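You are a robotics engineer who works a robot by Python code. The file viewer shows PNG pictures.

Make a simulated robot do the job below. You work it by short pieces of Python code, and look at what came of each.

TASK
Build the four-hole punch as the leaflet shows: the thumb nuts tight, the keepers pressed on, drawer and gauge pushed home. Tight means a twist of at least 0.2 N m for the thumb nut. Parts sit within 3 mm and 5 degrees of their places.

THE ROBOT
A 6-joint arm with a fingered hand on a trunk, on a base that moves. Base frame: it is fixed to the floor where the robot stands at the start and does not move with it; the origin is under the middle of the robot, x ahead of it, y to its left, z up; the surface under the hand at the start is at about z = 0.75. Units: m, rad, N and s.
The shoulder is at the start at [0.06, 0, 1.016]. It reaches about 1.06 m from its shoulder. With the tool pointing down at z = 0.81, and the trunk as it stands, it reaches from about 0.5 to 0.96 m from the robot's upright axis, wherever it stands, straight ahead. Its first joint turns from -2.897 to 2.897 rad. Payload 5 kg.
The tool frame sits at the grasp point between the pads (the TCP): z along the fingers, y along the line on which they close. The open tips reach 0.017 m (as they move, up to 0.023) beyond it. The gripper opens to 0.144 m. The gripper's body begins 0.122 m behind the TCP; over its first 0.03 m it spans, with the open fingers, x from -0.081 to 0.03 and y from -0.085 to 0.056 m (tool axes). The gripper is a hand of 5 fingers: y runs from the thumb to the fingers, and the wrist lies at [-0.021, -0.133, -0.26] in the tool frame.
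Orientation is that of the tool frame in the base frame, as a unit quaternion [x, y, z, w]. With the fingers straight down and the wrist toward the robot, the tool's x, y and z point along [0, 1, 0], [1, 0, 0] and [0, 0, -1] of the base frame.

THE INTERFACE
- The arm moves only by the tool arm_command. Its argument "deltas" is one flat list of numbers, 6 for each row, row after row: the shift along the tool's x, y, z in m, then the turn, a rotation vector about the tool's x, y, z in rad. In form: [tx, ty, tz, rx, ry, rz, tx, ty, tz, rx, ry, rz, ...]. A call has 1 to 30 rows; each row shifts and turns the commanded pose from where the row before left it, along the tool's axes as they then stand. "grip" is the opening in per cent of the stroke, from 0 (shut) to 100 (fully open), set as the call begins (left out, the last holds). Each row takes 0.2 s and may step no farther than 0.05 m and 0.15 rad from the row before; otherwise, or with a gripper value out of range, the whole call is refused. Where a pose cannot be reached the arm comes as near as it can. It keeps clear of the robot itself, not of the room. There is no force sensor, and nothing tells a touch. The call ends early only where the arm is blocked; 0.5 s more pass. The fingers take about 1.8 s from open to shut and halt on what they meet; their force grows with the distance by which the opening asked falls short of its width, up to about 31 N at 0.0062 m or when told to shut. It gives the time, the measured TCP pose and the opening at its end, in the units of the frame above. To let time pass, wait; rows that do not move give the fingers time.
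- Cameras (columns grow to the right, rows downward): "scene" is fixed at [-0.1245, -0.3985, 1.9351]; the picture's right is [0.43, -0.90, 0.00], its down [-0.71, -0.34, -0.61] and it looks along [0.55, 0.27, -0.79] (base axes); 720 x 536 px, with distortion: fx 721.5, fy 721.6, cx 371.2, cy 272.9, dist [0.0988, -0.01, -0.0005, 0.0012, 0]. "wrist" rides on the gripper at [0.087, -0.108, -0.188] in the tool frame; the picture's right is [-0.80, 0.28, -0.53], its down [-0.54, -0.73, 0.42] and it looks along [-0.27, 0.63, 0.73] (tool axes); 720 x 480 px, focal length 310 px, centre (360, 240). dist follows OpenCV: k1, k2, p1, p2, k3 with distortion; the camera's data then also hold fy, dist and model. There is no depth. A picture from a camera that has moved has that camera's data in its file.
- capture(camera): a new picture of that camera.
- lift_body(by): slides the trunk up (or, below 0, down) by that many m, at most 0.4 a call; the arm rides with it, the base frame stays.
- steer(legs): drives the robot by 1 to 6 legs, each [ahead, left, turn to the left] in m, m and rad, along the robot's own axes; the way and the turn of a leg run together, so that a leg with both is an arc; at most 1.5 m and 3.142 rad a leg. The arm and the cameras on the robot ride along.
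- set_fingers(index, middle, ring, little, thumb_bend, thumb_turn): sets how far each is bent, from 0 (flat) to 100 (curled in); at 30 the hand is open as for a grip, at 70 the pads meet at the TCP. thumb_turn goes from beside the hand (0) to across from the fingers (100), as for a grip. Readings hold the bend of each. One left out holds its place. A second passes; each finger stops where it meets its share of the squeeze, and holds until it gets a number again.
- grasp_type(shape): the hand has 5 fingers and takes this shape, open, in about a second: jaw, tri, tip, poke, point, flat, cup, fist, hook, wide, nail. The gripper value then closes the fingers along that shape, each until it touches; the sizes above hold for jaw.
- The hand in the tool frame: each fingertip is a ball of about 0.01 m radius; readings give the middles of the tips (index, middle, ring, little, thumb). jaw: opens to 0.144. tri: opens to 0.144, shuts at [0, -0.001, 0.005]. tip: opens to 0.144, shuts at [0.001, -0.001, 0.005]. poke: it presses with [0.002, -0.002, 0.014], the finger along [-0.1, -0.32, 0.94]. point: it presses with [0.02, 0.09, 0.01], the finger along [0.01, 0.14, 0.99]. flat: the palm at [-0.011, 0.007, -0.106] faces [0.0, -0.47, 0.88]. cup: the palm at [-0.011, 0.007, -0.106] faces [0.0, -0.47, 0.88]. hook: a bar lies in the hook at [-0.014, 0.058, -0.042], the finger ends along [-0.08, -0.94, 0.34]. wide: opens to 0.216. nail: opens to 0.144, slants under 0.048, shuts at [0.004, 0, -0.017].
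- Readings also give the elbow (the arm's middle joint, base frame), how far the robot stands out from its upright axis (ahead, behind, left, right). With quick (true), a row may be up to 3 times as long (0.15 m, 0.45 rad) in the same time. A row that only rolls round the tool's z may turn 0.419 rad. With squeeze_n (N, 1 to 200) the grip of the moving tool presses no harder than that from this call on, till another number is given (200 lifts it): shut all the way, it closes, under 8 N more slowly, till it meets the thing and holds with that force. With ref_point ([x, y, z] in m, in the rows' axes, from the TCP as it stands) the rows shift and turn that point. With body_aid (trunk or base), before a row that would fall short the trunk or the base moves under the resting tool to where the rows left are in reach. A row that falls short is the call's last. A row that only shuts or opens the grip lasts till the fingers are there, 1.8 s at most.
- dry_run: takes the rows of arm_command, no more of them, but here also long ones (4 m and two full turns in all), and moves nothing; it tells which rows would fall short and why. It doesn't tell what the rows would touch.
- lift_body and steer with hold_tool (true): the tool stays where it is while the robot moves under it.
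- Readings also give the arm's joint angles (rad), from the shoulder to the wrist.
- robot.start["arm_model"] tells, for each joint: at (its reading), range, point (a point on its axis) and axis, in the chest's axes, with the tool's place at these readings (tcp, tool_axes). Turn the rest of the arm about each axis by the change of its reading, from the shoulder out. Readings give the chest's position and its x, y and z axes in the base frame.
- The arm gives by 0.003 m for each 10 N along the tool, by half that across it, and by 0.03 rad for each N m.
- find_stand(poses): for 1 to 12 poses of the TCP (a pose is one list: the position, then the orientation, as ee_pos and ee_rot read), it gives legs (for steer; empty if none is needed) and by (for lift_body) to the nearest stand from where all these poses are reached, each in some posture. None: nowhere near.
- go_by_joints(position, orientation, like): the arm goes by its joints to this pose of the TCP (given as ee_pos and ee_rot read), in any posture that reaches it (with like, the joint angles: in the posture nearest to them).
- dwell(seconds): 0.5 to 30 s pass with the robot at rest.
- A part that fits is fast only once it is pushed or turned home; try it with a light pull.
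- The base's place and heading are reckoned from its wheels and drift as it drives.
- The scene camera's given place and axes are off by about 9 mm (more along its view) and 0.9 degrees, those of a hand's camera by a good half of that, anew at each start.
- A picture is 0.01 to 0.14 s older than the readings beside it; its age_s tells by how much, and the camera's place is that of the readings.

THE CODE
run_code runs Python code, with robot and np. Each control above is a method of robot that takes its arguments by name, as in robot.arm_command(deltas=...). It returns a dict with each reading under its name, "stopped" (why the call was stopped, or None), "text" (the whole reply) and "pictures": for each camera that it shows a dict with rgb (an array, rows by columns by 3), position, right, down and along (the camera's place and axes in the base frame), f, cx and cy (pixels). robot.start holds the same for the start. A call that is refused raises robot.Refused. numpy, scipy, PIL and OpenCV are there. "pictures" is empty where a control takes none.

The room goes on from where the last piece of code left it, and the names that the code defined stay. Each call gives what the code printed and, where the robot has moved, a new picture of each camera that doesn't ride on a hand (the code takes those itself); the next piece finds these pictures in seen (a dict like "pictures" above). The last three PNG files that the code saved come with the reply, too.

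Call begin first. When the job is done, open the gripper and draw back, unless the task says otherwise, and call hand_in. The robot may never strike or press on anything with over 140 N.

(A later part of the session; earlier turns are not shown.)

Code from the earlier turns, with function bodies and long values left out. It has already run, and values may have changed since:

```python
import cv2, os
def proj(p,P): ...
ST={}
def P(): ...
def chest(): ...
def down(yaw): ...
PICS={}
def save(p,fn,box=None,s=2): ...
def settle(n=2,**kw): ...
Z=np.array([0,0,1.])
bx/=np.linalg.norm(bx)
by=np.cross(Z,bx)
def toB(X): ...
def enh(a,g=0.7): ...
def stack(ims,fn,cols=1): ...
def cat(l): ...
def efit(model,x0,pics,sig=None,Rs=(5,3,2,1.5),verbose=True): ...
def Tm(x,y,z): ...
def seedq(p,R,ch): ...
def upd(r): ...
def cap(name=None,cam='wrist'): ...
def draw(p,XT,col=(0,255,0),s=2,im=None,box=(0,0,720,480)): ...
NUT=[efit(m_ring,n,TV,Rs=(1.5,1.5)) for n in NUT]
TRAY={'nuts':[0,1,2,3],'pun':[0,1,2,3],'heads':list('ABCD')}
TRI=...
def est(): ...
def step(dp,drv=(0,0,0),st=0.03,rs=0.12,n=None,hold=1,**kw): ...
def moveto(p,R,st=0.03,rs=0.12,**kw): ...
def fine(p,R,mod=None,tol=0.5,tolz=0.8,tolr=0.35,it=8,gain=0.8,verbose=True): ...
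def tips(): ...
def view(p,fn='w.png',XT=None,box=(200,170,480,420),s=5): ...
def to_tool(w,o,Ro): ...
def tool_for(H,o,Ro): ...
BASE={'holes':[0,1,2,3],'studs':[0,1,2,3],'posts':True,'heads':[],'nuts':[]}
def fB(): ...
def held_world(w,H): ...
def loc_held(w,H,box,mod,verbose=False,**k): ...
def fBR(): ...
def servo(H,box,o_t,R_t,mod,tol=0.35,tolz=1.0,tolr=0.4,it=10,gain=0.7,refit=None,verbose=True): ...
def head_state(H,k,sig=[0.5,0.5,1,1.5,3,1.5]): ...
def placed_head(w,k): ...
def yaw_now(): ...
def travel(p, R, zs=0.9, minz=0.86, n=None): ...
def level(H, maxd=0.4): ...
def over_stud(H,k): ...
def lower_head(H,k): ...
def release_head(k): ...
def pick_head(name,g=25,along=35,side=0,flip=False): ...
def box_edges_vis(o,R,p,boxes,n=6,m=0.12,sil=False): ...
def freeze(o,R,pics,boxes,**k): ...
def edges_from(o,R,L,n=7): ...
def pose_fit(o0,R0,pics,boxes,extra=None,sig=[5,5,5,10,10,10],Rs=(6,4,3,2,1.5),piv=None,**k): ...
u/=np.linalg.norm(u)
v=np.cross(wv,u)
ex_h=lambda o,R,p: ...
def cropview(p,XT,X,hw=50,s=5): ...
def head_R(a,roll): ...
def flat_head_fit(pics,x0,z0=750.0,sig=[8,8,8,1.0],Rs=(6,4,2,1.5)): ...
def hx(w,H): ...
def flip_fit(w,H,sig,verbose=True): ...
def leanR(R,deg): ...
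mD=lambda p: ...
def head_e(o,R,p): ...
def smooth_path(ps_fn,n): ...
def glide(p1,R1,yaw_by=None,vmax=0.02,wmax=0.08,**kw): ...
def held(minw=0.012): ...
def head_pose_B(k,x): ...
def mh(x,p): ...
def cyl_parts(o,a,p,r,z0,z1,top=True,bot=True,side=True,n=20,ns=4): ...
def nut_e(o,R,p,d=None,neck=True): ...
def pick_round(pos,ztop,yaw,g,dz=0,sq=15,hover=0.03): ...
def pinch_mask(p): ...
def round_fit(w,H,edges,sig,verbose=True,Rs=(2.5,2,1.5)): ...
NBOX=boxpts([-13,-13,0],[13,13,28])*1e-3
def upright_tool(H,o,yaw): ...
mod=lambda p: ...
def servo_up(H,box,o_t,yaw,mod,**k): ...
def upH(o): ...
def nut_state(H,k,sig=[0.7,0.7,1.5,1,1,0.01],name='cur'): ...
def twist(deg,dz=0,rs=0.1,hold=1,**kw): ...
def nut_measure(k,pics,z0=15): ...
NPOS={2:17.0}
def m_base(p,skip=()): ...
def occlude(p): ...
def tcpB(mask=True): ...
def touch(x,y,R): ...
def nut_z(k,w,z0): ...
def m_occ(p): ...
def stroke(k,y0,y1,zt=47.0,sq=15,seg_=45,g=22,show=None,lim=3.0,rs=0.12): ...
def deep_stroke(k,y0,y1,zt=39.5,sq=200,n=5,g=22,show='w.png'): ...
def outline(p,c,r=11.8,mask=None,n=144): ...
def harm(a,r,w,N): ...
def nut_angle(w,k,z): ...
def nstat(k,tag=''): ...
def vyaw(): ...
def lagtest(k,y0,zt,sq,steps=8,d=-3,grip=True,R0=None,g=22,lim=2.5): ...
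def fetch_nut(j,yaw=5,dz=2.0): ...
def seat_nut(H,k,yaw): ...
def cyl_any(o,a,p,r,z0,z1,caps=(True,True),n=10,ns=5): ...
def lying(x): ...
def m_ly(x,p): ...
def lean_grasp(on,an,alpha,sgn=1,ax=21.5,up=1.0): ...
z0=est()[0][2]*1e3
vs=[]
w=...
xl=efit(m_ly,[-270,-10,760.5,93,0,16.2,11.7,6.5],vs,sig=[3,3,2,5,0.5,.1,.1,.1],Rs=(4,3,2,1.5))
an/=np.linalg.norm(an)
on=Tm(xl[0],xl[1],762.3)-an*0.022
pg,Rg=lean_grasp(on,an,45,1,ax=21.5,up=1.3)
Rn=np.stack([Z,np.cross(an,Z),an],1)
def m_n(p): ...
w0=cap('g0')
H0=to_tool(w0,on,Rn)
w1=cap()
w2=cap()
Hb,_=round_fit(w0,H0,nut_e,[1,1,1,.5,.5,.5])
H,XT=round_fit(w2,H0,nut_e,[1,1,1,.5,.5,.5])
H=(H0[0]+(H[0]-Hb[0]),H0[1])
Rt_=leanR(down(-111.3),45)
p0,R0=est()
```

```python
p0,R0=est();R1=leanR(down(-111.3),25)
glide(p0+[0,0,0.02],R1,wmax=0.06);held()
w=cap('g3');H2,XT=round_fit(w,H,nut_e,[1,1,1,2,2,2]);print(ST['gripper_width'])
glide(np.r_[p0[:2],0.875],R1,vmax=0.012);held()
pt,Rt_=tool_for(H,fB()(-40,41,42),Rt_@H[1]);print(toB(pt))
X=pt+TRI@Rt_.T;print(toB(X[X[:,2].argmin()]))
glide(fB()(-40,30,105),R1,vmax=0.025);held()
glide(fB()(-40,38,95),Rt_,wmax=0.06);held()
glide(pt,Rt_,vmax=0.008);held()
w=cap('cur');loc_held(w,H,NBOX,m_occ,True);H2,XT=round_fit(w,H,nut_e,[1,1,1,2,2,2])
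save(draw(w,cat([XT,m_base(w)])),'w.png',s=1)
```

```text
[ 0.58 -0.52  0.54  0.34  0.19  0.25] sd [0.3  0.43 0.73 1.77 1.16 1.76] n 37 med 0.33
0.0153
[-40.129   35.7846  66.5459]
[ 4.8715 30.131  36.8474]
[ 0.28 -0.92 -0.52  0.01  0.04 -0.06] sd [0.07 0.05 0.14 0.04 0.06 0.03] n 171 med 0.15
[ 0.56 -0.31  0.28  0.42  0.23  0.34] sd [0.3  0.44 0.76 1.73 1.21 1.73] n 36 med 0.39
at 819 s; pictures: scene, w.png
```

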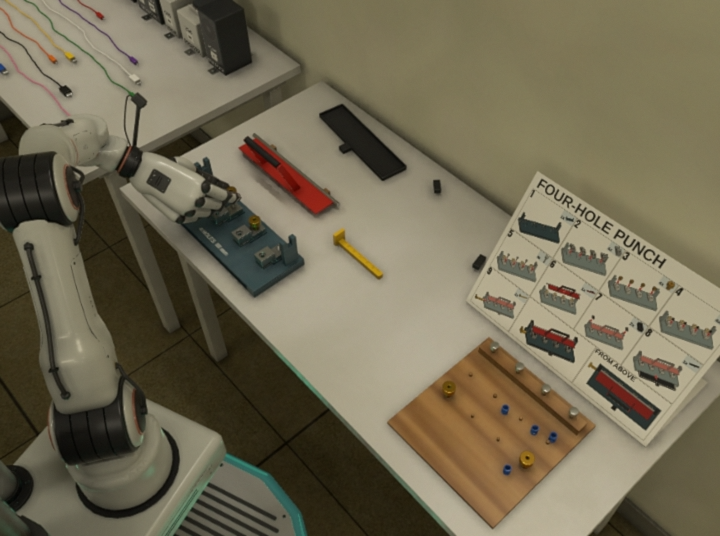

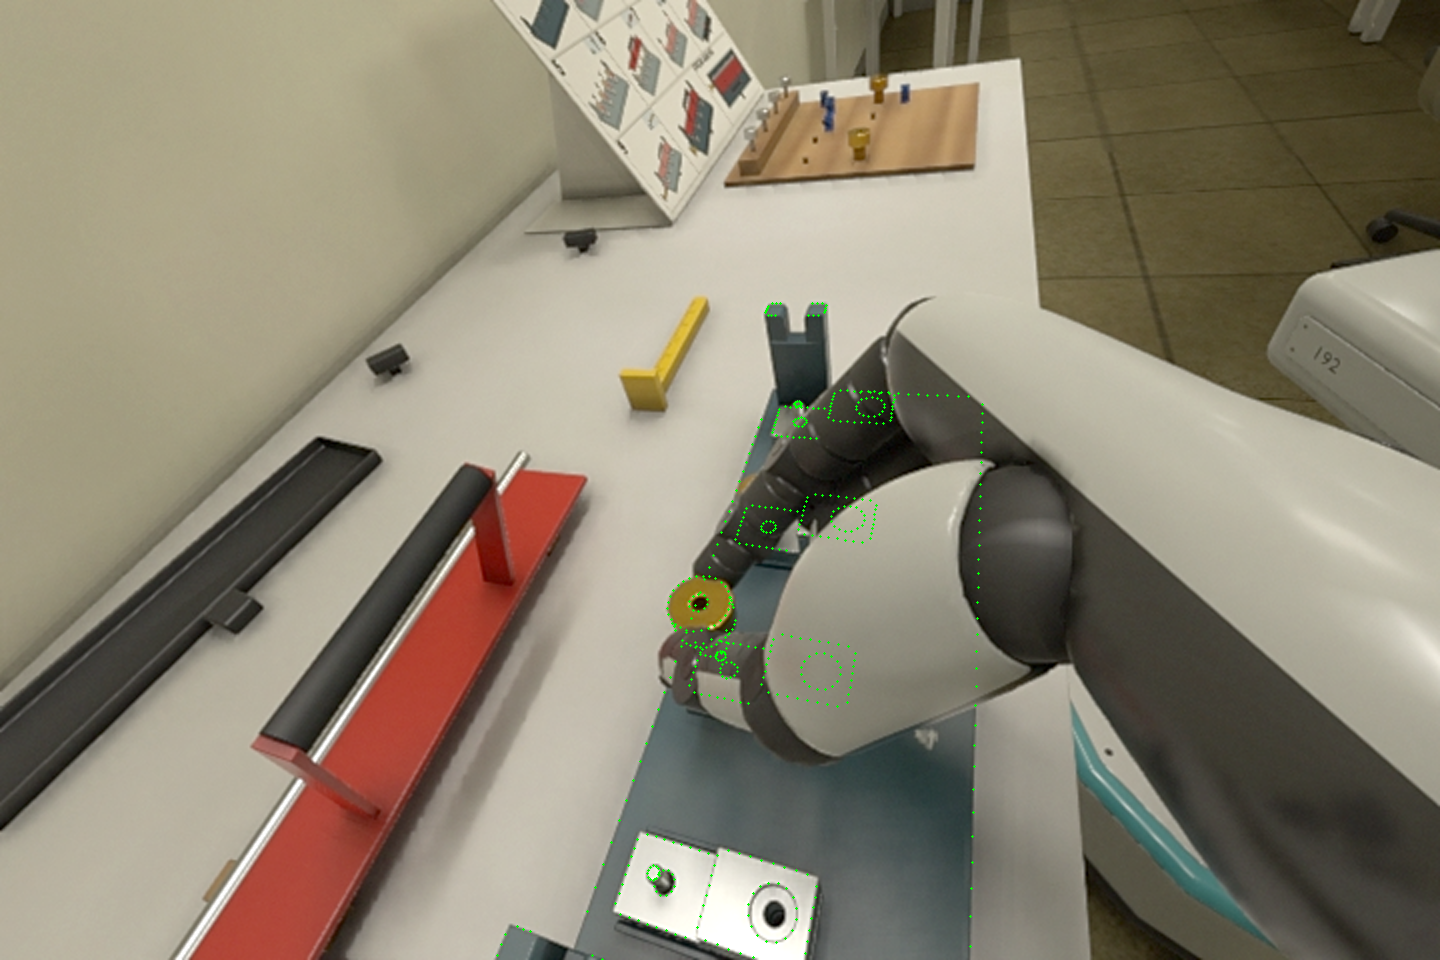

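```python
k=1;BASE['studs'].remove(k)
Rn_t=Rt_@H[1]
servo(H,NBOX,fB()(-40,41,29.5),Rn_t,m_occ)
ims=[]
for zt in(26.5,24.5,22.5,20,18):
    w=PICS['cur'];o,_=held_world(w,H);d=fB()(-40,41,zt)-o;d[:2]*=0.6
    step(d,st=0.003);w,H2,XT=nut_state(H,k,sig=[0.7,0.7,0.7,1,1,1]);ims.append(view(w,XT=XT,box=(300,260,410,360),s=4))
    z=toB(held_world(w,H2)[0])[2]
    if z>zt+1.8: print('caught?');break
stack(ims,'w.png',3)
```

```text
servo 4 err B [0.27 0.15 0.02] [ 0.12 -0.05  0.37] t 820.8
hand [ 0.2  0.4 26.7] nut [-0.3  1.  26.6] inhand [ 0.3 -0.4  0.5] tilt [ 0.  -0.4] yaw -110.8 0.0155
hand [-0.5 -0.1 24.6] nut [-0.9  0.7 24.6] inhand [ 0.6 -0.4  0.6] tilt [-0.2 -0.5] yaw -110.8 0.0156
hand [-0.2  0.3 22.4] nut [-0.7  1.2 22.3] inhand [ 0.6 -0.4  0.7] tilt [-0.1 -0.3] yaw -110.8 0.0156
hand [ 0.2  0.7 20.3] nut [-0.5  1.6 20.4] inhand [ 0.7 -0.7  0.5] tilt [-0.4 -0.1] yaw -110.8 0.0156
hand [-0.1 -0.7 17.5] nut [-0.8  0.2 17.6] inhand [ 0.7 -0.8  0.6] tilt [-0.5 -0.6] yaw -110.8 0.0157
at 824 s; pictures: scene, w.png
```

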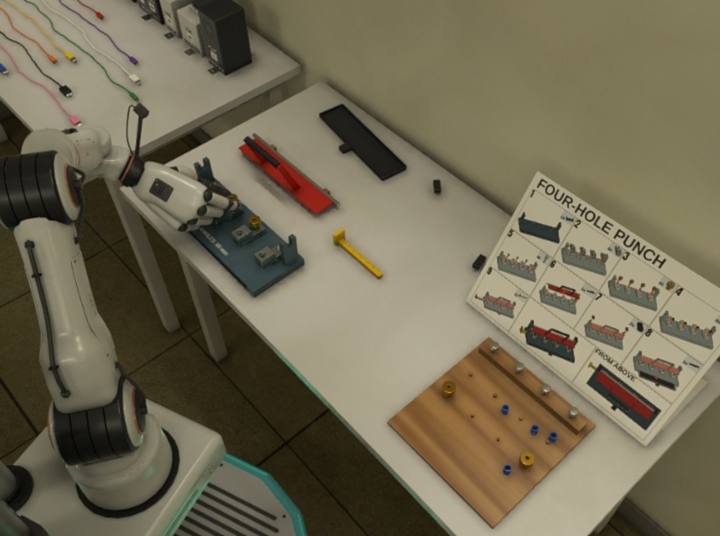

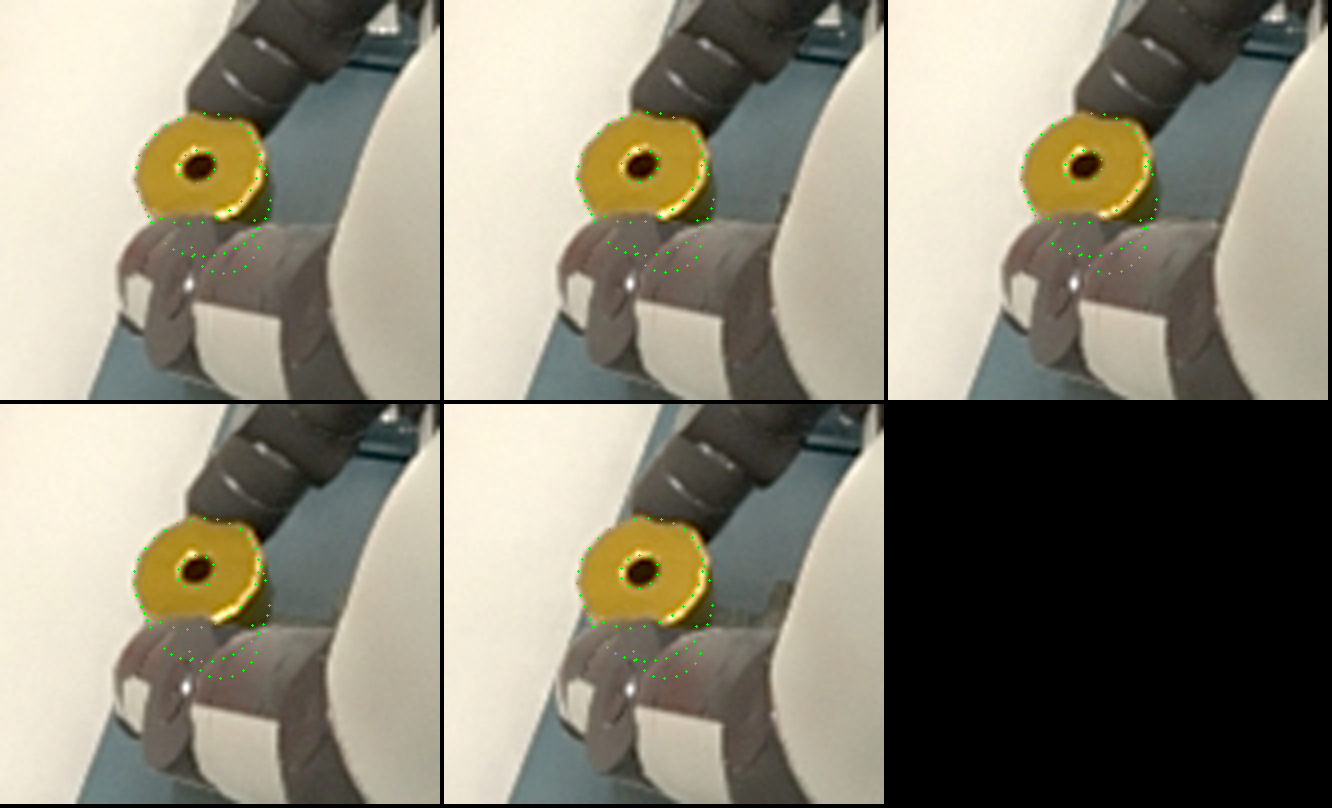

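```python
step([0,0,-0.001]);settle(1,grip=23);NPOS[1]=17.0
step([0,0,0.04],st=0.01)
glide(fB()(-40,41,75),down(-100),wmax=0.1);glide(fB()(-40,41,70),down(80),yaw_by=180,wmax=0.14)
moveto(fB()(-40,41,50),down(80),st=0.008)
def stroke(k,y0,y1,zt=47.0,sq=12,seg_=90,g=22,push=0,rs=0.12,verbose=True):
    c=lambda z:fB()(-120+80*k,41,z)
    settle(1,grip=g)
    dy=y0-((yaw_now()+210)%360-210)
    if abs(dy)>1:
        t=tcpB();twist(0,dz=max(zt+1.5-t[2],0),hold=0);twist(dy,rs=0.18,hold=0)
    fine(c(zt),down(y0),m_occ,tol=0.6,tolz=0.4,tolr=0.6,it=6,verbose=False)
    z,im,t=nstat(k,'open');NPOS[k]=z;ims=[im];ya=PICS['cur']['yaw']
    settle(1,grip=0,squeeze_n=sq)
    if push: twist(0,dz=-push)
    n=int(np.ceil(abs(y1-y0)/seg_))
    for i in range(n):
        twist((y1-y0)/n,rs=rs);y,t=vyaw();t=t-[-120+80*k,41,zt];ft=np.array(ST['fingertips'])*1e3;lag=y-(ya+(y1-y0)*(i+1)/n)
        if verbose: print('     lag %.2f'%lag,np.round(t,1),'w %.1f'%(ST['gripper_width']*1e3))
        if np.linalg.norm(t[:2])>3 or t[2]>2.5 or abs(ft[4,0])>4 or ST['gripper_width']<0.012: print('  resist');return False
    return True
ok=stroke(1,80,-95,zt=47.5,push=1.0)
while ok and NPOS[1]>14.6:
    z0=NPOS[1];ok=stroke(1,80,-95,zt=47.3)
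    if NPOS[1]>z0-0.1: print('no progress');break
```

```text
open yaw 80.0 tcp [-0.2  0.8 47.1] nut z 17.01 ang 4.2 (0.18) w 30.1 idx [ 0.1 27.1  6. ] th [ -0.1 -27.1   5.2]
     lag 0.11 [ 0.1 -0.2 -1. ] w 15.9
     lag 0.27 [-0.9 -0.6 -1.1] w 15.8
open yaw 80.1 tcp [-0.1 -0.2 47.3] nut z 16.74 ang 9.8 (0.11) w 32.5 idx [-0.2 26.7  5.6] th [ -0.1 -27.    4.6]
     lag 0.02 [-0.4 -0.6 -0.2] w 18.7
     lag 0.10 [-1.3 -0.5 -0.2] w 18.3
open yaw 79.7 tcp [ 0.2  0.4 47.1] nut z 16.19 ang 21.7 (0.14) w 33.1 idx [ 0.4 25.4  5.9] th [  0.1 -27.1   3.6]
     lag -0.00 [ 0.  -0.5 -0.7] w 19.1
     lag 0.35 [-0.8 -0.1 -0.6] w 19.6
open yaw 79.8 tcp [-0.9 -0.6 47.1] nut z 15.67 ang 24.7 (0.13) w 32.5 idx [ 0.9 25.8  5.3] th [  0.9 -27.4   4.5]
     lag 0.04 [-0.7 -0.3 -0.5] w 17.9
     lag -0.11 [-1.2 -0.2 -0.7] w 18.7
open yaw 80.0 tcp [ 0.4  0.3 47. ] nut z 15.08 ang 25.0 (0.18) w 31.5 idx [ 0.2 26.3  6.2] th [ -0.7 -26.7   4.4]
     lag 0.58 [-0.2  0.1 -0. ] w 18.9
     lag 0.09 [-0.2 -0.4  0.3] w 18.6
open yaw 80.1 tcp [ 0.   0.  46.7] nut z 14.76 ang 25.2 (0.11) w 33.9 idx [ 0.3 27.2  6. ] th [  0.9 -27.4   3.8]
     lag -0.46 [ 0.2 -0.1 -0.1] w 19.3
     lag -0.21 [-0.2 -0.1 -0.1] w 19.0
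open yaw 80.1 tcp [-0.   0.3 47.4] nut z 14.25 ang 25.0 (0.18) w 31.7 idx [ 0.2 27.4  6. ] th [ -0.4 -26.8   4.1]
     lag -0.12 [0.1 0.7 0.2] w 21.8
     lag -0.44 [ 0.2 -0.1  0.7] w 21.5
at 947 s; pictures: scene, w.png
```

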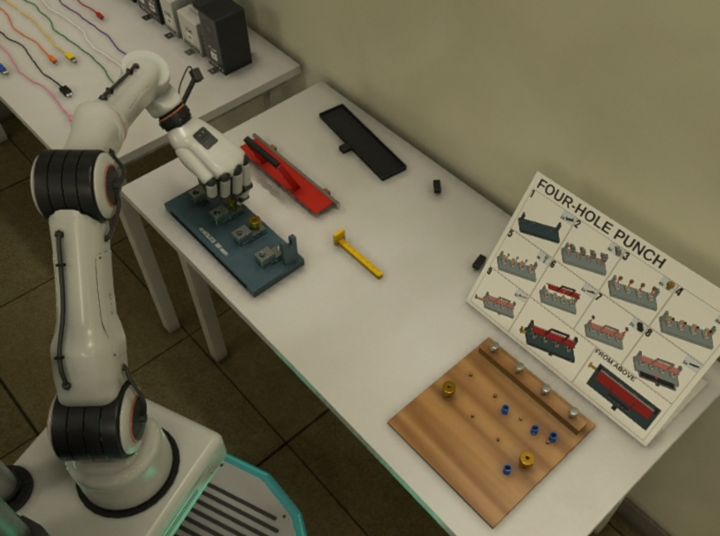

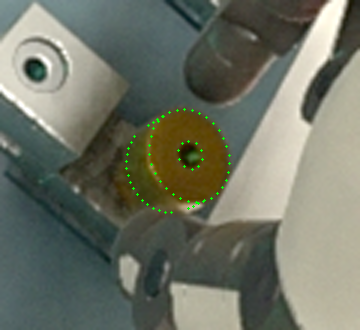

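```python
def fstroke(k,y0,y1,zt,sq,d=-6,g=21,stop=0.62,R0=None,zlim=1.8):
    xk=-120+80*k;c=fB()(xk,41,zt);settle(1,grip=g)
    dy=y0-((yaw_now()+210)%360-210)
    if abs(dy)>1:
        t=tcpB();twist(0,dz=max(47.5-t[2],0),hold=0);twist(dy,rs=0.15,hold=0)
    fine(c,down(y0),m_occ,tol=0.6,tolz=0.35,tolr=0.5,it=8,verbose=False)
    z,im,t=nstat(k,'open');NPOS[k]=z;ya=PICS['cur']['yaw'];a0=PICS['cur']['ang']
    settle(1,grip=0,squeeze_n=sq);settle(1);n=int(round((y1-y0)/d));L=[];why=None;ims=[im]
    for i in range(n+1):
        if i: twist(d,hold=2)
        y,t=vyaw();t=t-[xk,41,zt];lag=y-(ya+d*i);L.append((lag,t,ST['gripper_width']*1e3))
        if np.linalg.norm(t[:2])>2.5 or t[2]>zlim or ST['gripper_width']<0.012: why='slide';break
        if lag>stop and i>0: why='lag';break
    ims.append(view(PICS['cur'],box=(290,255,410,365),s=3))
    settle(1,grip=g);settle(1);z,im,t=nstat(k,'open');ims.append(im)
    print('   lags',' '.join('%.2f'%l[0] for l in L),'| open %.2f'%(PICS['cur']['yaw']-(ya+d*i)),'| dz',' '.join('%.1f'%l[1][2] for l in L),'| turned',d*i,'nut %.1f (mod 30)'%((PICS['cur']['ang']-a0+15)%30-15),why)
    stack(ims,'w.png',3)
    return why
for i in range(5):
    if fstroke(1,3,-45,46.3,20): break
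```

```text
open yaw 2.8 tcp [-0.1 -0.5 46.6] nut z 13.68 ang 28.5 (0.11) w 29.8 idx [ 0.2 25.9  6.1] th [  0.3 -26.1   4.4]
open yaw -45.0 tcp [-0.2 -0.8 46.2] nut z 13.59 ang 10.3 (0.17) w 29.9 idx [ 0.2 24.8  6.2] th [  0.1 -26.4   4.5]
   lags 0.05 0.08 0.26 0.27 0.11 0.58 0.18 0.23 0.25 | open 0.22 | dz 0.0 -0.1 0.2 0.5 0.7 0.8 0.5 0.9 0.7 | turned -48 nut 11.8 (mod 30) None
open yaw 2.9 tcp [-0.2 -0.4 46.3] nut z 13.51 ang 11.9 (0.11) w 29.9 idx [ 0.2 24.8  6.2] th [  0.1 -26.4   4.5]
open yaw -44.9 tcp [-1.1  0.  46.5] nut z 13.44 ang 23.9 (0.11) w 31.0 idx [ 0.  25.8  5.8] th [ -0.1 -25.8   3.7]
   lags 0.02 -0.05 -0.01 -0.02 0.01 0.01 0.06 0.13 0.14 | open 0.13 | dz -0.2 -0.2 -0.1 -0.2 -0.2 -0.1 -0.2 -0.1 -0.1 | turned -48 nut 12.0 (mod 30) None
open yaw 3.0 tcp [-0.1 -0.3 46. ] nut z 13.47 ang 24.5 (0.12) w 30.4 idx [ 0.  25.8  5.8] th [ -0.1 -25.8   3.7]
open yaw -44.9 tcp [ 0.4 -0.2 46.8] nut z 13.38 ang 0.5 (0.10) w 31.5 idx [ 0.  25.8  5.9] th [ -0.2 -26.8   3.4]
   lags 0.04 0.01 0.13 0.20 0.28 0.11 0.12 0.12 0.12 | open 0.13 | dz -0.0 0.1 0.1 0.1 0.3 0.3 0.2 0.2 0.3 | turned -48 nut 6.0 (mod 30) None
open yaw 2.9 tcp [ 0.   0.6 46.1] nut z 13.33 ang 5.5 (0.11) w 31.4 idx [ 0.  25.8  5.9] th [ -0.2 -26.8   3.4]
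open yaw -45.1 tcp [-0.5 -0.5 46. ] nut z 13.13 ang 22.6 (0.15) w 33.1 idx [ 0.2 26.5  4.5] th [  0.2 -26.4   3.5]
   lags -0.01 -0.02 -0.12 -0.10 -0.11 -0.14 -0.08 -0.00 -0.02 | open 0.02 | dz -0.2 -0.2 0.0 -0.1 0.1 -0.2 -0.1 0.1 0.3 | turned -48 nut -12.9 (mod 30) None
open yaw 2.7 tcp [ 0.1 -0.1 46.6] nut z 13.33 ang 20.5 (0.12) w 33.1 idx [ 0.2 26.5  4.5] th [  0.2 -26.4   3.5]
open yaw -45.2 tcp [-0.2 -0.3 46.6] nut z 13.03 ang 6.8 (0.13) w 29.7 idx [ 1.2 25.1  5.8] th [ -0.1 -25.9   4.3]
   lags -0.07 0.10 0.15 0.37 0.32 0.34 -0.08 0.03 0.16 | open 0.11 | dz 0.6 0.6 0.9 1.2 1.1 1.2 0.9 1.2 1.4 | turned -48 nut -13.7 (mod 30) None
at 1025 s; pictures: scene, w.png
```

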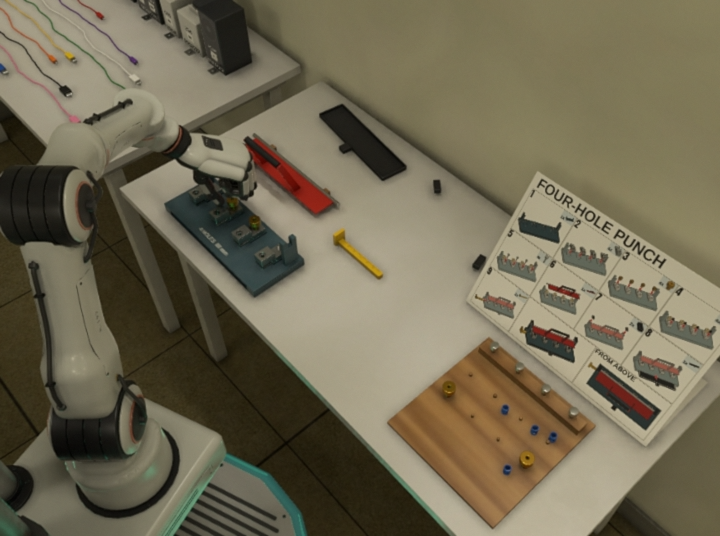

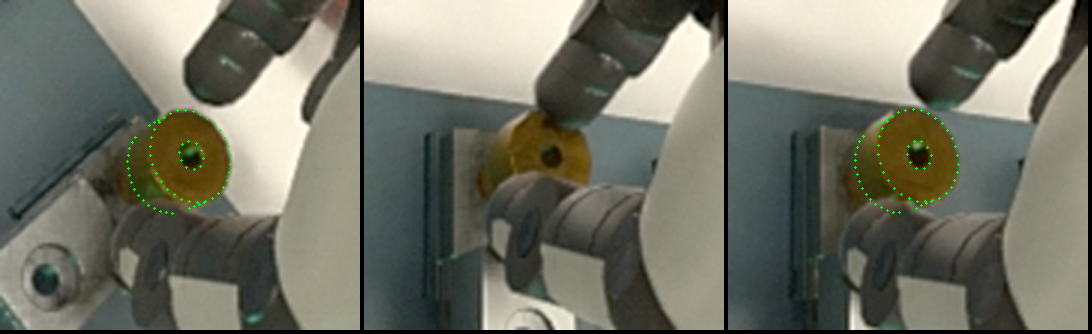

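```python
for i in range(5):
    if fstroke(1,3,-45,46.0,20): break
```

```text
open yaw 2.9 tcp [ 0.1  0.  45.7] nut z 13.02 ang 7.7 (0.15) w 29.7 idx [ 1.2 25.1  5.8] th [ -0.1 -25.9   4.3]
open yaw -45.0 tcp [-0.2 -0.2 46.2] nut z 12.86 ang 28.0 (0.16) w 32.8 idx [-0.3 26.   5.5] th [  0.  -26.5   3.5]
   lags -0.04 0.21 0.39 0.12 0.39 0.41 0.35 0.21 0.30 | open 0.09 | dz -0.5 -0.4 -0.5 -0.5 -0.4 -0.0 -0.2 -0.1 -0.1 | turned -48 nut -9.7 (mod 30) None
open yaw 2.9 tcp [-0.3 -0.1 46.2] nut z 13.11 ang 28.1 (0.13) w 32.8 idx [-0.3 26.   5.5] th [  0.  -26.5   3.5]
open yaw -45.1 tcp [-0.9 -0.4 46.2] nut z 12.89 ang 24.1 (0.13) w 31.7 idx [-0.3 26.4  5.5] th [  0.9 -25.9   3.6]
   lags -0.04 -0.25 0.18 -0.02 -0.07 0.25 0.03 0.51 0.46 | open -0.01 | dz 0.3 0.5 0.4 0.9 0.8 1.0 1.1 1.2 1.5 | turned -48 nut -4.0 (mod 30) None
open yaw 3.0 tcp [ 0.4 -0.  46.1] nut z 12.85 ang 21.7 (0.15) w 31.7 idx [-0.3 26.4  5.5] th [  0.9 -25.9   3.6]
open yaw -26.9 tcp [ 0.1 -0.7 45.9] nut z 12.71 ang 21.8 (0.13) w 32.2 idx [ 1.5 25.6  5.8] th [  0.1 -26.    4.4]
   lags 0.11 -0.00 0.13 0.16 0.27 0.15 | open 0.10 | dz 0.1 0.0 0.4 0.4 1.2 3.1 | turned -30 nut 0.1 (mod 30) slide
at 1070 s; pictures: scene, w.png
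```

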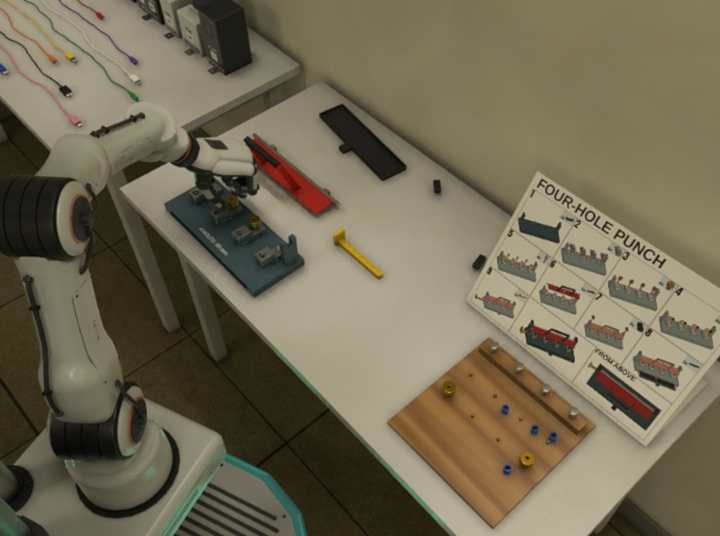

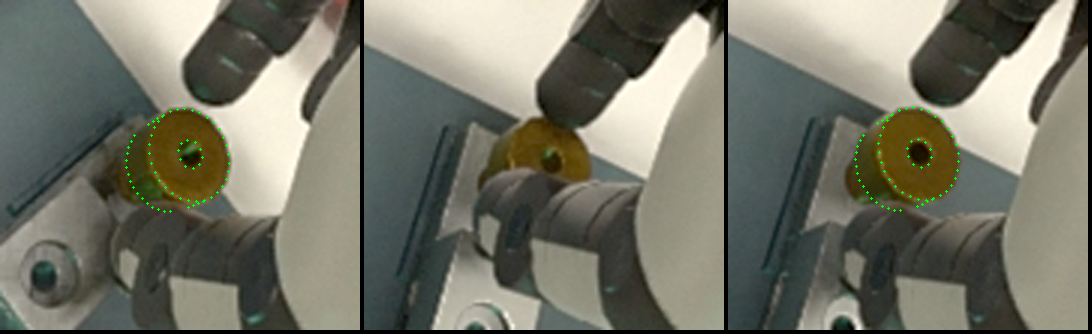

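```python
step([0,0,0.004]);twist(84-yaw_now(),rs=0.18)
def dstroke(k,y0=86,n=8,d=-4,sq=24,zt=39.0,g=22,lim=2.2):
    xk=-120+80*k;c=fB()(xk,41,zt);settle(1,grip=g)
    dy=y0-((yaw_now()+210)%360-210)
    if abs(dy)>1: twist(dy,rs=0.15,hold=0)
    fine(c,down(y0),m_occ,tol=0.5,tolz=0.6,tolr=0.5,it=8,verbose=False)
    z,im,t=nstat(k,'open');NPOS[k]=z;ya=PICS['cur']['yaw'];a0=PICS['cur']['ang']
    settle(1,grip=0,squeeze_n=sq);settle(1);L=[];why=None
    for i in range(n+1):
        if i: twist(d,hold=2)
        y,t=vyaw();t=t-[xk,41,zt];lag=y-(ya+d*i);L.append((lag,t,nut_angle(PICS['cur'],k,z)))
        if np.linalg.norm(t[:2])>lim or ST['gripper_width']<0.010: why='slide';break
    settle(1,grip=g);settle(1);z,im,t=nstat(k,'open')
    print('   lags',' '.join('%.2f'%l[0] for l in L),'| open %.2f'%(PICS['cur']['yaw']-(ya+d*i)),'| ang',' '.join('%.0f'%l[2][0] for l in L),'| turned',d*i,'nut %.1f (mod 30)'%((PICS['cur']['ang']-a0+15)%30-15),why)
    return why
for i in range(4): dstroke(1,n=6)
```

```text
open yaw 85.9 tcp [ 0.2 -0.4 39.3] nut z 12.85 ang 24.3 (0.14) w 32.4 idx [-0.3 27.   5.5] th [  0.3 -27.1   4. ]
open yaw 74.1 tcp [ 0.6 -0.5 40. ] nut z 12.81 ang 20.8 (0.16) w 31.1 idx [ 0.2 25.8  5.8] th [  0.4 -27.1   3.1]
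   lags 0.03 -0.03 0.16 0.32 | open 0.16 | ang 20 22 24 24 | turned -12 nut -3.5 (mod 30) slide
open yaw 86.2 tcp [ 0.   0.7 39.4] nut z 12.81 ang 25.6 (0.11) w 31.1 idx [ 0.2 25.8  5.8] th [  0.4 -27.1   3.1]
open yaw 61.9 tcp [ 0.3 -0.1 38.8] nut z 13.03 ang 19.5 (0.13) w 31.1 idx [-0.4 26.6  6.2] th [  0.2 -27.2   4.7]
   lags -0.13 0.03 0.07 -0.15 -0.39 -0.11 -0.19 | open -0.32 | ang 21 23 23 20 25 24 21 | turned -24 nut -6.1 (mod 30) None
open yaw 85.9 tcp [ 0.3 -0.2 38.8] nut z 13.03 ang 23.7 (0.08) w 31.1 idx [-0.4 26.6  6.2] th [  0.2 -27.2   4.7]
open yaw 61.7 tcp [ 0.2 -0.5 39.3] nut z 13.00 ang 20.7 (0.14) w 32.4 idx [ 0.2 26.8  6.1] th [  0.9 -27.3   3.5]
   lags 0.11 -0.08 -0.03 -0.02 0.11 0.17 0.44 | open -0.20 | ang 21 24 7 21 23 20 21 | turned -24 nut -3.0 (mod 30) None
open yaw 86.0 tcp [-0.1  0.4 38.7] nut z 12.96 ang 20.4 (0.12) w 32.4 idx [ 0.2 26.8  6.1] th [  0.9 -27.3   3.5]
open yaw 62.1 tcp [ 0.2  0.1 38.9] nut z 12.87 ang 19.2 (0.10) w 33.1 idx [-0.1 25.7  5.4] th [  1.6 -26.7   3.9]
   lags 0.03 0.05 -0.01 0.11 -0.07 0.31 0.28 | open 0.14 | ang 23 21 25 17 22 24 20 | turned -24 nut -1.3 (mod 30) None
at 1119 s; pictures: scene, w.png
```

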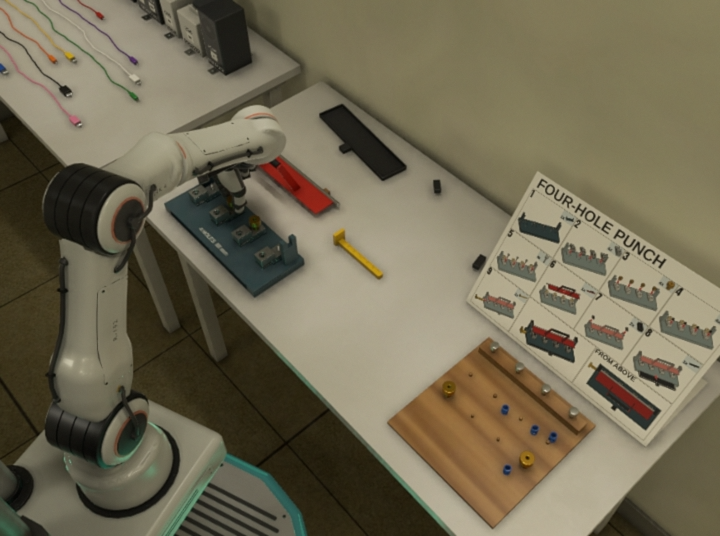

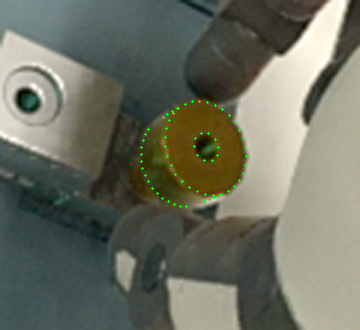

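```python
def pulltest(k,sq,n=10,zt=37.5,y0=69):
    xk=-120+80*k;settle(1,grip=22);fine(fB()(xk,41,zt),down(y0),m_occ,tol=0.5,tolz=0.5,it=6,verbose=False)
    t0=tcpB();settle(1,grip=0,squeeze_n=sq);settle(2);out=[]
    for i in range(n+1):
        if i: step([0,0,0.001],hold=2)
        t=tcpB();out.append((i,t[2]-t0[2]))
        if t[2]-t0[2]>4: break
    settle(1,grip=22);settle(1);t=tcpB()
    print('sq',sq,' '.join('%d:%.1f'%o for o in out),'open %.1f'%(t[2]-t0[2]))
pulltest(1,8,n=8);pulltest(1,16,n=11)
```

```text
sq 8 0:-0.1 1:-0.1 2:0.2 3:0.7 4:1.4 5:2.4 6:3.4 7:4.3 open 6.3
sq 16 0:-0.3 1:-0.2 2:0.1 3:0.3 4:0.8 5:0.9 6:1.4 7:1.8 8:3.0 9:4.1 open 9.9
at 1143 s; pictures: scene
```

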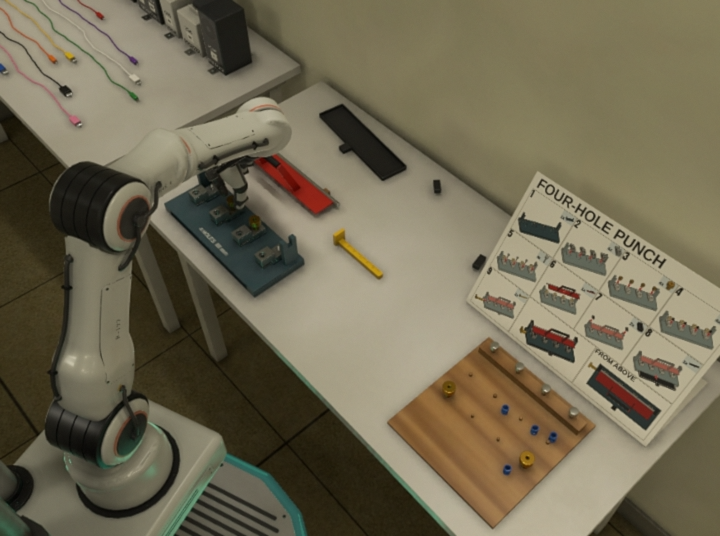

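```python
def dstroke(k,y0=86,n=8,d=-4,sq=24,zt=39.0,g=22,lim=2.2):
    xk=-120+80*k;c=fB()(xk,41,zt);settle(1,grip=g)
    dy=y0-((yaw_now()+210)%360-210)
    if abs(dy)>1: twist(dy,rs=0.15,hold=0)
    fine(c,down(y0),m_occ,tol=0.5,tolz=0.6,tolr=0.5,it=8,verbose=False)
    z,im,t=nstat(k,'open');NPOS[k]=z;ya=PICS['cur']['yaw'];a0=PICS['cur']['ang']
    settle(1,grip=0,squeeze_n=sq);settle(1);why=None;ims=[]
    for i in range(n+1):
        if i: twist(d,hold=2)
        y,t=vyaw();t=t-[xk,41,zt];lag=y-(ya+d*i);ft=np.array(ST['fingertips'])*1e3;w=PICS['cur']
        tt=w['Rt'].T@(bx*t[0]+by*t[1]);print('   %d lag %.2f off %.1f %.1f %.1f ang %.0f idx %.1f th %.1f'%(d*i,lag,tt[0],tt[1],t[2],nut_angle(w,k,z)[0],ft[0,0],ft[4,0]))
        ims.append(view(w,box=(305,260,400,350),s=4))
        if np.linalg.norm(t[:2])>lim or ST['gripper_width']<0.010: why='slide';break
    settle(1,grip=g);settle(1);z,im,t=nstat(k,'open')
    print('   open lag %.2f'%(PICS['cur']['yaw']-(ya+d*i)),'| turned',d*i,'nut %.1f (mod 30)'%((PICS['cur']['ang']-a0+15)%30-15),why);stack(ims,'w.png',4)
    return why
for i in range(2): dstroke(1,y0=88,n=10,d=-4,sq=200,lim=2.5)
```

```text
open yaw 88.1 tcp [ 0.4  0.  38.9] nut z 12.69 ang 24.2 (0.10) w 33.5 idx [ 0.  26.3  6. ] th [ -0.2 -27.2   4.7]
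   0 lag 0.03 off -0.2 -0.1 -0.1 ang 22 idx 3.6 th 0.4
   -4 lag -0.11 off 0.2 -0.1 0.1 ang 23 idx 3.9 th -0.6
   -8 lag 0.04 off 2.7 0.7 0.2 ang 22 idx 3.6 th 6.5
open yaw 80.1 tcp [-0.1 -0.5 40.7] nut z 12.78 ang 21.3 (0.19) w 33.1 idx [ 1.1 26.4  6. ] th [  0.7 -28.3   3.7]
   open lag -0.08 | turned -8 nut -3.0 (mod 30) slide
open yaw 88.3 tcp [-0.3  0.3 39.1] nut z 12.89 ang 21.9 (0.10) w 33.1 idx [ 1.1 26.4  6. ] th [ -0.6 -27.5   3.9]
   0 lag 0.15 off 0.6 0.4 -0.1 ang 24 idx 0.8 th -1.3
   -4 lag 0.21 off 1.0 0.4 -0.3 ang 22 idx 0.8 th -2.4
   -8 lag 0.34 off 1.7 0.5 -0.3 ang 23 idx 0.6 th -2.4
   -12 lag 0.40 off 1.5 0.5 -0.1 ang 14 idx 0.6 th -2.0
   -16 lag 0.04 off 2.7 1.0 -0.5 ang 16 idx 0.6 th 9.0
open yaw 72.0 tcp [-0.1 -0.2 39.4] nut z 12.83 ang 14.2 (0.11) w 32.1 idx [-0.9 25.7  5.2] th [ -0.1 -27.2   4.1]
   open lag -0.32 | turned -16 nut -7.7 (mod 30) slide
at 1163 s; pictures: scene, w.png
```

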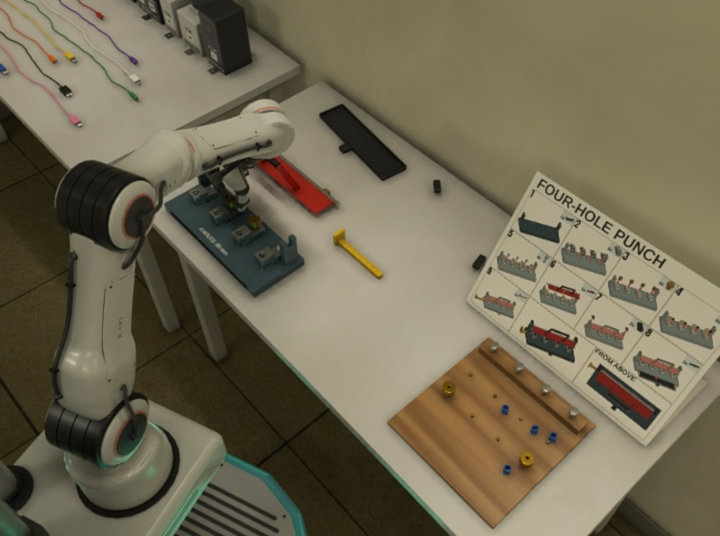

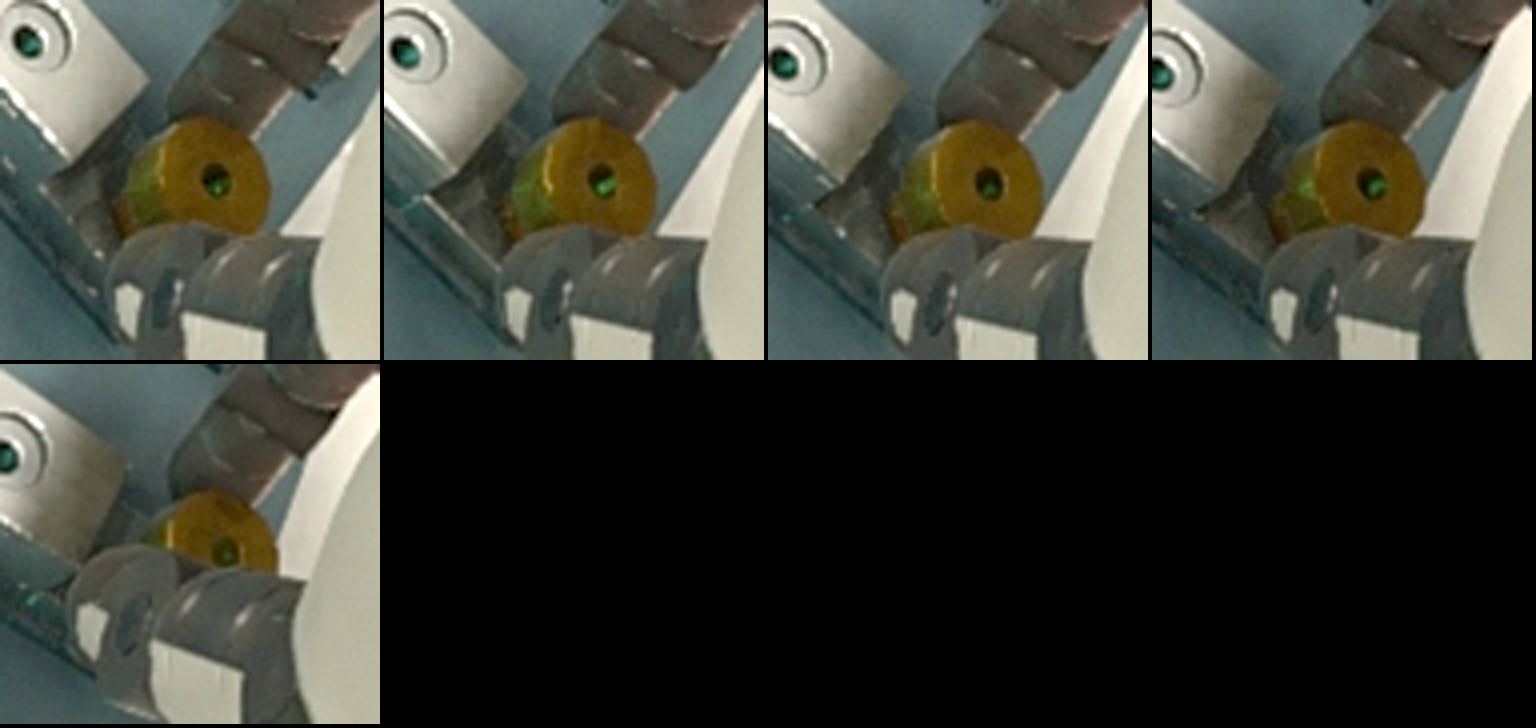

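```python
def fetch_nut(j,yaw=5,dz=-1.5):
    on=Tm(*NUT[j][:2],757.8)
    w0=pick_round(on,0.7858,yaw,23,dz=dz,sq=15);TRAY['nuts'].remove(j)
    Hb=to_tool(w0,on,np.eye(3));Hb=upH(Hb[0]);Hb2,_=round_fit(w0,Hb,nut_e,[1,1,0.1,.2,.2,0.01],verbose=False)
    step([0,0,0.014],st=0.003,hold=2);held();w2=cap('g2')
    H,XT=round_fit(w2,Hb,nut_e,[1,1,0.1,.2,.2,0.01],verbose=False);print('before',Hb[0]*1e3,Hb2[0]*1e3,'after',H[0]*1e3,ST['gripper_width'],tips())
    view(w2,'a.png',XT=XT,box=(300,250,410,360),s=5)
    return upH(H[0]-(Hb2[0]-Hb[0])*0.5)
def seat_nut(H,k,yaw,zs=(26.5,24,22,20.5)):
    xk=-120+80*k;mod=m_occ
    pt,Rt_=upright_tool(H,fB()(xk,41,40),yaw)
    p0,R0=est();glide(np.r_[p0[:2],0.84],R0,vmax=0.01);held()
    glide(Tm(-330,-20,845),R0,vmax=0.03);held()
    glide(Tm(-330,-20,878),Rt_,vmax=0.01);held()
    glide(np.r_[pt[:2],0.878],Rt_,vmax=0.03);held()
    glide(pt,Rt_,vmax=0.012);held()
    BASE['studs'].remove(k)
    w=cap();H2,XT=round_fit(w,H,nut_e,[1,1,0.1,.2,.2,0.01]);H=upH(0.5*(H[0]+H2[0]))
    servo_up(H,NBOX,fB()(xk,41,29.5),yaw,mod)
    ims=[]
    for zt in zs:
        w=PICS['cur'];o,_=held_world(w,H);d=fB()(xk,41,zt)-o;d[:2]*=0.6
        step(d,st=0.003);w,H2,XT=nut_state(H,k);ims.append(view(w,XT=XT,box=(290,260,400,360),s=4))
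        o,_=held_world(w,H2);z=toB(o)[2]
        if z>zt+2.2: print('caught?');stack(ims,'w.png',2);return False
    stack(ims,'w.png',2);NPOS[k]=17.0;return True
step([0,0,0.04],st=0.02)
H=fetch_nut(0);ok=seat_nut(H,3,-21)
```

```text
travel n 16 ikerr 0.0000 dq 0.08 minq5 1.23 leaf 0.147 [ 0.8 -0.4  2.5]
fine 4 err [ 0.57 -0.56 -0.41] [-0.04  0.08 -0.32] vis-est [-0.  -0.9 -0.5] t 1172.3
fine 2 err [ 0.04 -0.1   0.71] [ 0.16 -0.2   0.22] vis-est [-0.  -0.7 -1.3] t 1174.4
before [ 0.0347 -0.1304 27.208 ] [-0.2035 -0.0015 27.1918] after [ 0.1017 -0.0342 27.1997] 0.0172 [[1.5, 18.2, 6.0], [-11.8, -4.1, -84.1], [-0.6, -20.6, 4.2]]
[ 0.03  0.42 -0.    0.01 -0.02  0.  ] sd [0.1  0.14 0.1  0.19 0.19 0.01] n 44 med 0.32
servo 2 err B [0.16 0.17 0.72] [ 0.02 -0.01 -0.24] t 1190.9
hand [-0.3  0.4 26.7] nut [-0.7  0.6 26.9] inhand [ 0.3  0.2 -0.3] tilt [0.1 0.4] yaw -21.2 0.0155
hand [-0.1  0.  23.5] nut [-0.4  0.4 23.7] inhand [ 0.3  0.3 -0.2] tilt [-0.1  0.7] yaw -21.2 0.0155
hand [ 0.2 -0.4 22.4] nut [-0.1 -0.2 22.8] inhand [ 0.3  0.2 -0.4] tilt [0.4 0.4] yaw -21.2 0.0155
hand [ 0.3  0.6 20. ] nut [ 0.1  0.7 20.2] inhand [ 0.2  0.1 -0.2] tilt [0.1 0.7] yaw -21.2 0.0155
at 1194 s; pictures: scene, a.png, w.png
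```

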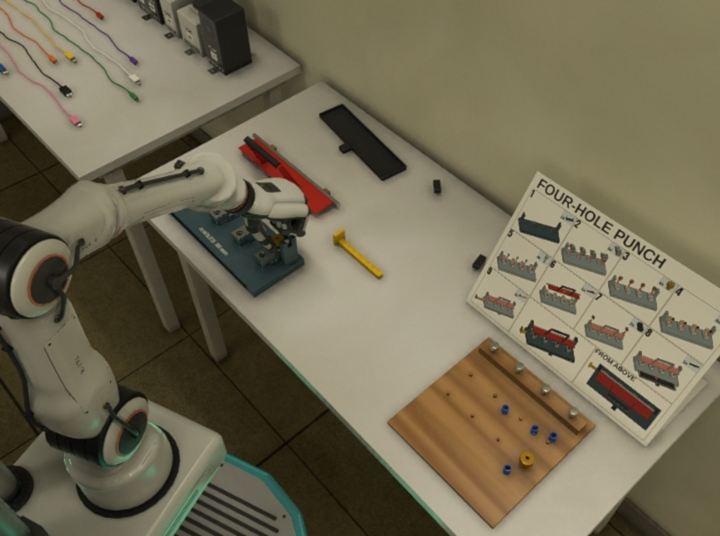

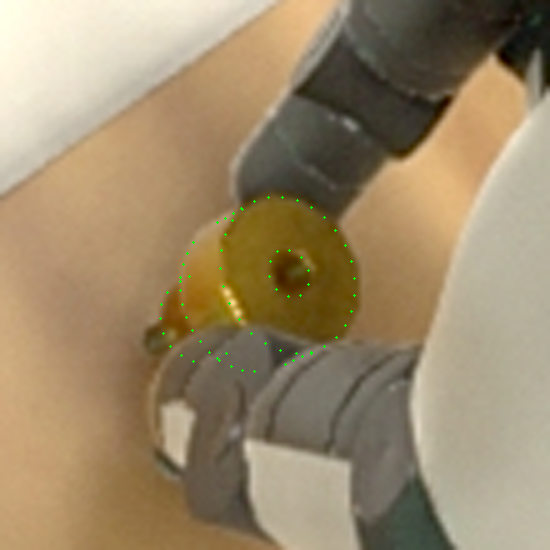

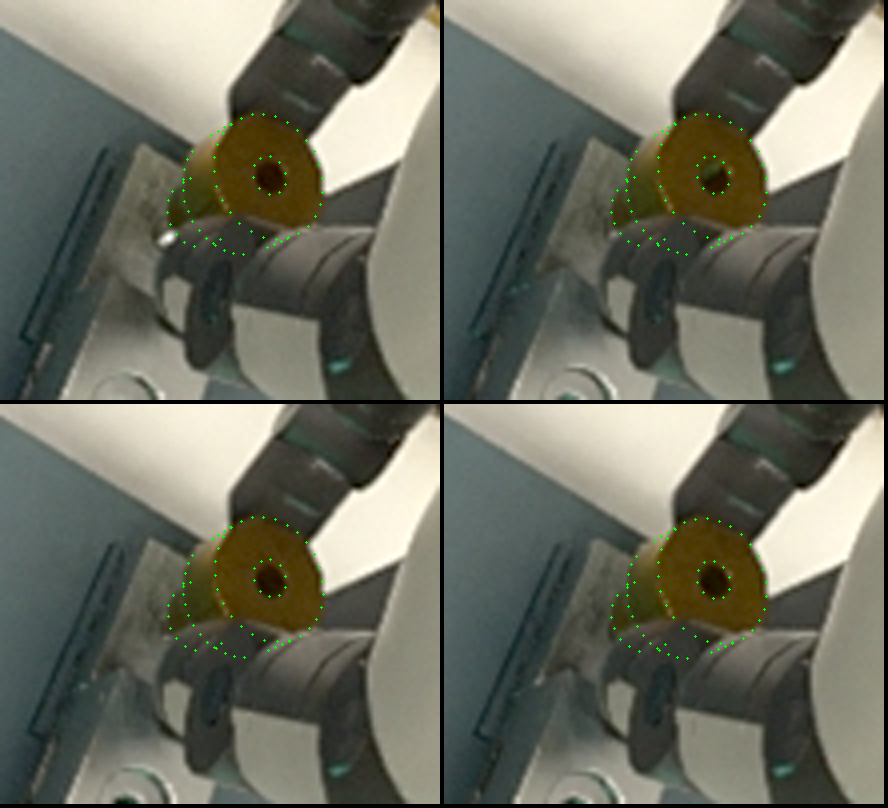

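```python
k=3;settle(1,grip=21);settle(2)
fine(fB()(120,41,47),down(-21),m_occ,tol=0.6,tolz=0.5,it=5);z,im,t=nstat(3,'open');NPOS[3]=z
def probe(k,d,n,zt=47):
    ya,t0=vyaw();ims=[]
    for i in range(1,n+1):
        twist(d,hold=2);y,t=vyaw();ft=np.array(ST['fingertips'])*1e3
        print('  yaw %.0f lag %.2f'%(y,y-(ya+d*i)),np.round(t-t0,1),ft[0].round(1),ft[4].round(1))
        if np.linalg.norm((t-t0)[:2])>1.7: break
    return view(PICS['cur'],box=(280,220,440,400),s=4)
twist(-20);a=probe(3,-4,5)
twist(0-yaw_now());b=probe(3,4,5)
twist(-21-yaw_now());stack([a,b],'w.png',2)
```

```text
fine 1 err [ 0.11 -0.21  0.19] [ 0.01 -0.01  0.28] vis-est [-0.9 -0.7 -1.7] t 1196.3
open yaw -20.7 tcp [ 0.2  0.1 47.2] nut z 16.83 ang 14.6 (0.15) w 32.6 idx [-0.7 25.6  5.9] th [  0.2 -26.4   3.6]
  yaw -44 lag 0.07 [-0.2 -0.3  0.3] [-0.7 25.6  5.9] [  0.2 -26.4   3.6]
  yaw -48 lag 0.05 [-0.1 -0.2  0.2] [-0.7 25.6  5.9] [  0.2 -26.4   3.6]
  yaw -53 lag 0.01 [-0.1 -0.9  0.1] [-0.7 25.6  5.9] [  0.2 -26.4   3.6]
  yaw -57 lag -0.03 [-0.1  0.2  0.2] [-0.7 25.6  5.9] [  0.2 -26.4   3.6]
  yaw -60 lag 0.14 [-0.5  0.2  0.7] [ 2.4 26.   6. ] [  0.2 -26.4   3.6]
  yaw 3 lag -0.16 [-0.3 -0.2 -0.1] [-0.3 25.   6.3] [  0.2 -26.4   3.6]
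  yaw 8 lag 0.19 [-0.9 -0.2  0.5] [-0.3 25.   6.3] [  0.2 -26.4   3.6]
  yaw 11 lag -0.26 [0.1 0.4 0.1] [-0.3 25.   6.3] [  0.2 -26.4   3.6]
  yaw 16 lag 0.04 [ 0.7 -0.   0.2] [-0.3 25.   6.3] [  0.2 -26.4   3.6]
  yaw 19 lag -0.14 [ 0.  -0.1 -0.1] [-0.3 25.   6.3] [  0.2 -26.4   3.6]
at 1210 s; pictures: scene, w.png
```

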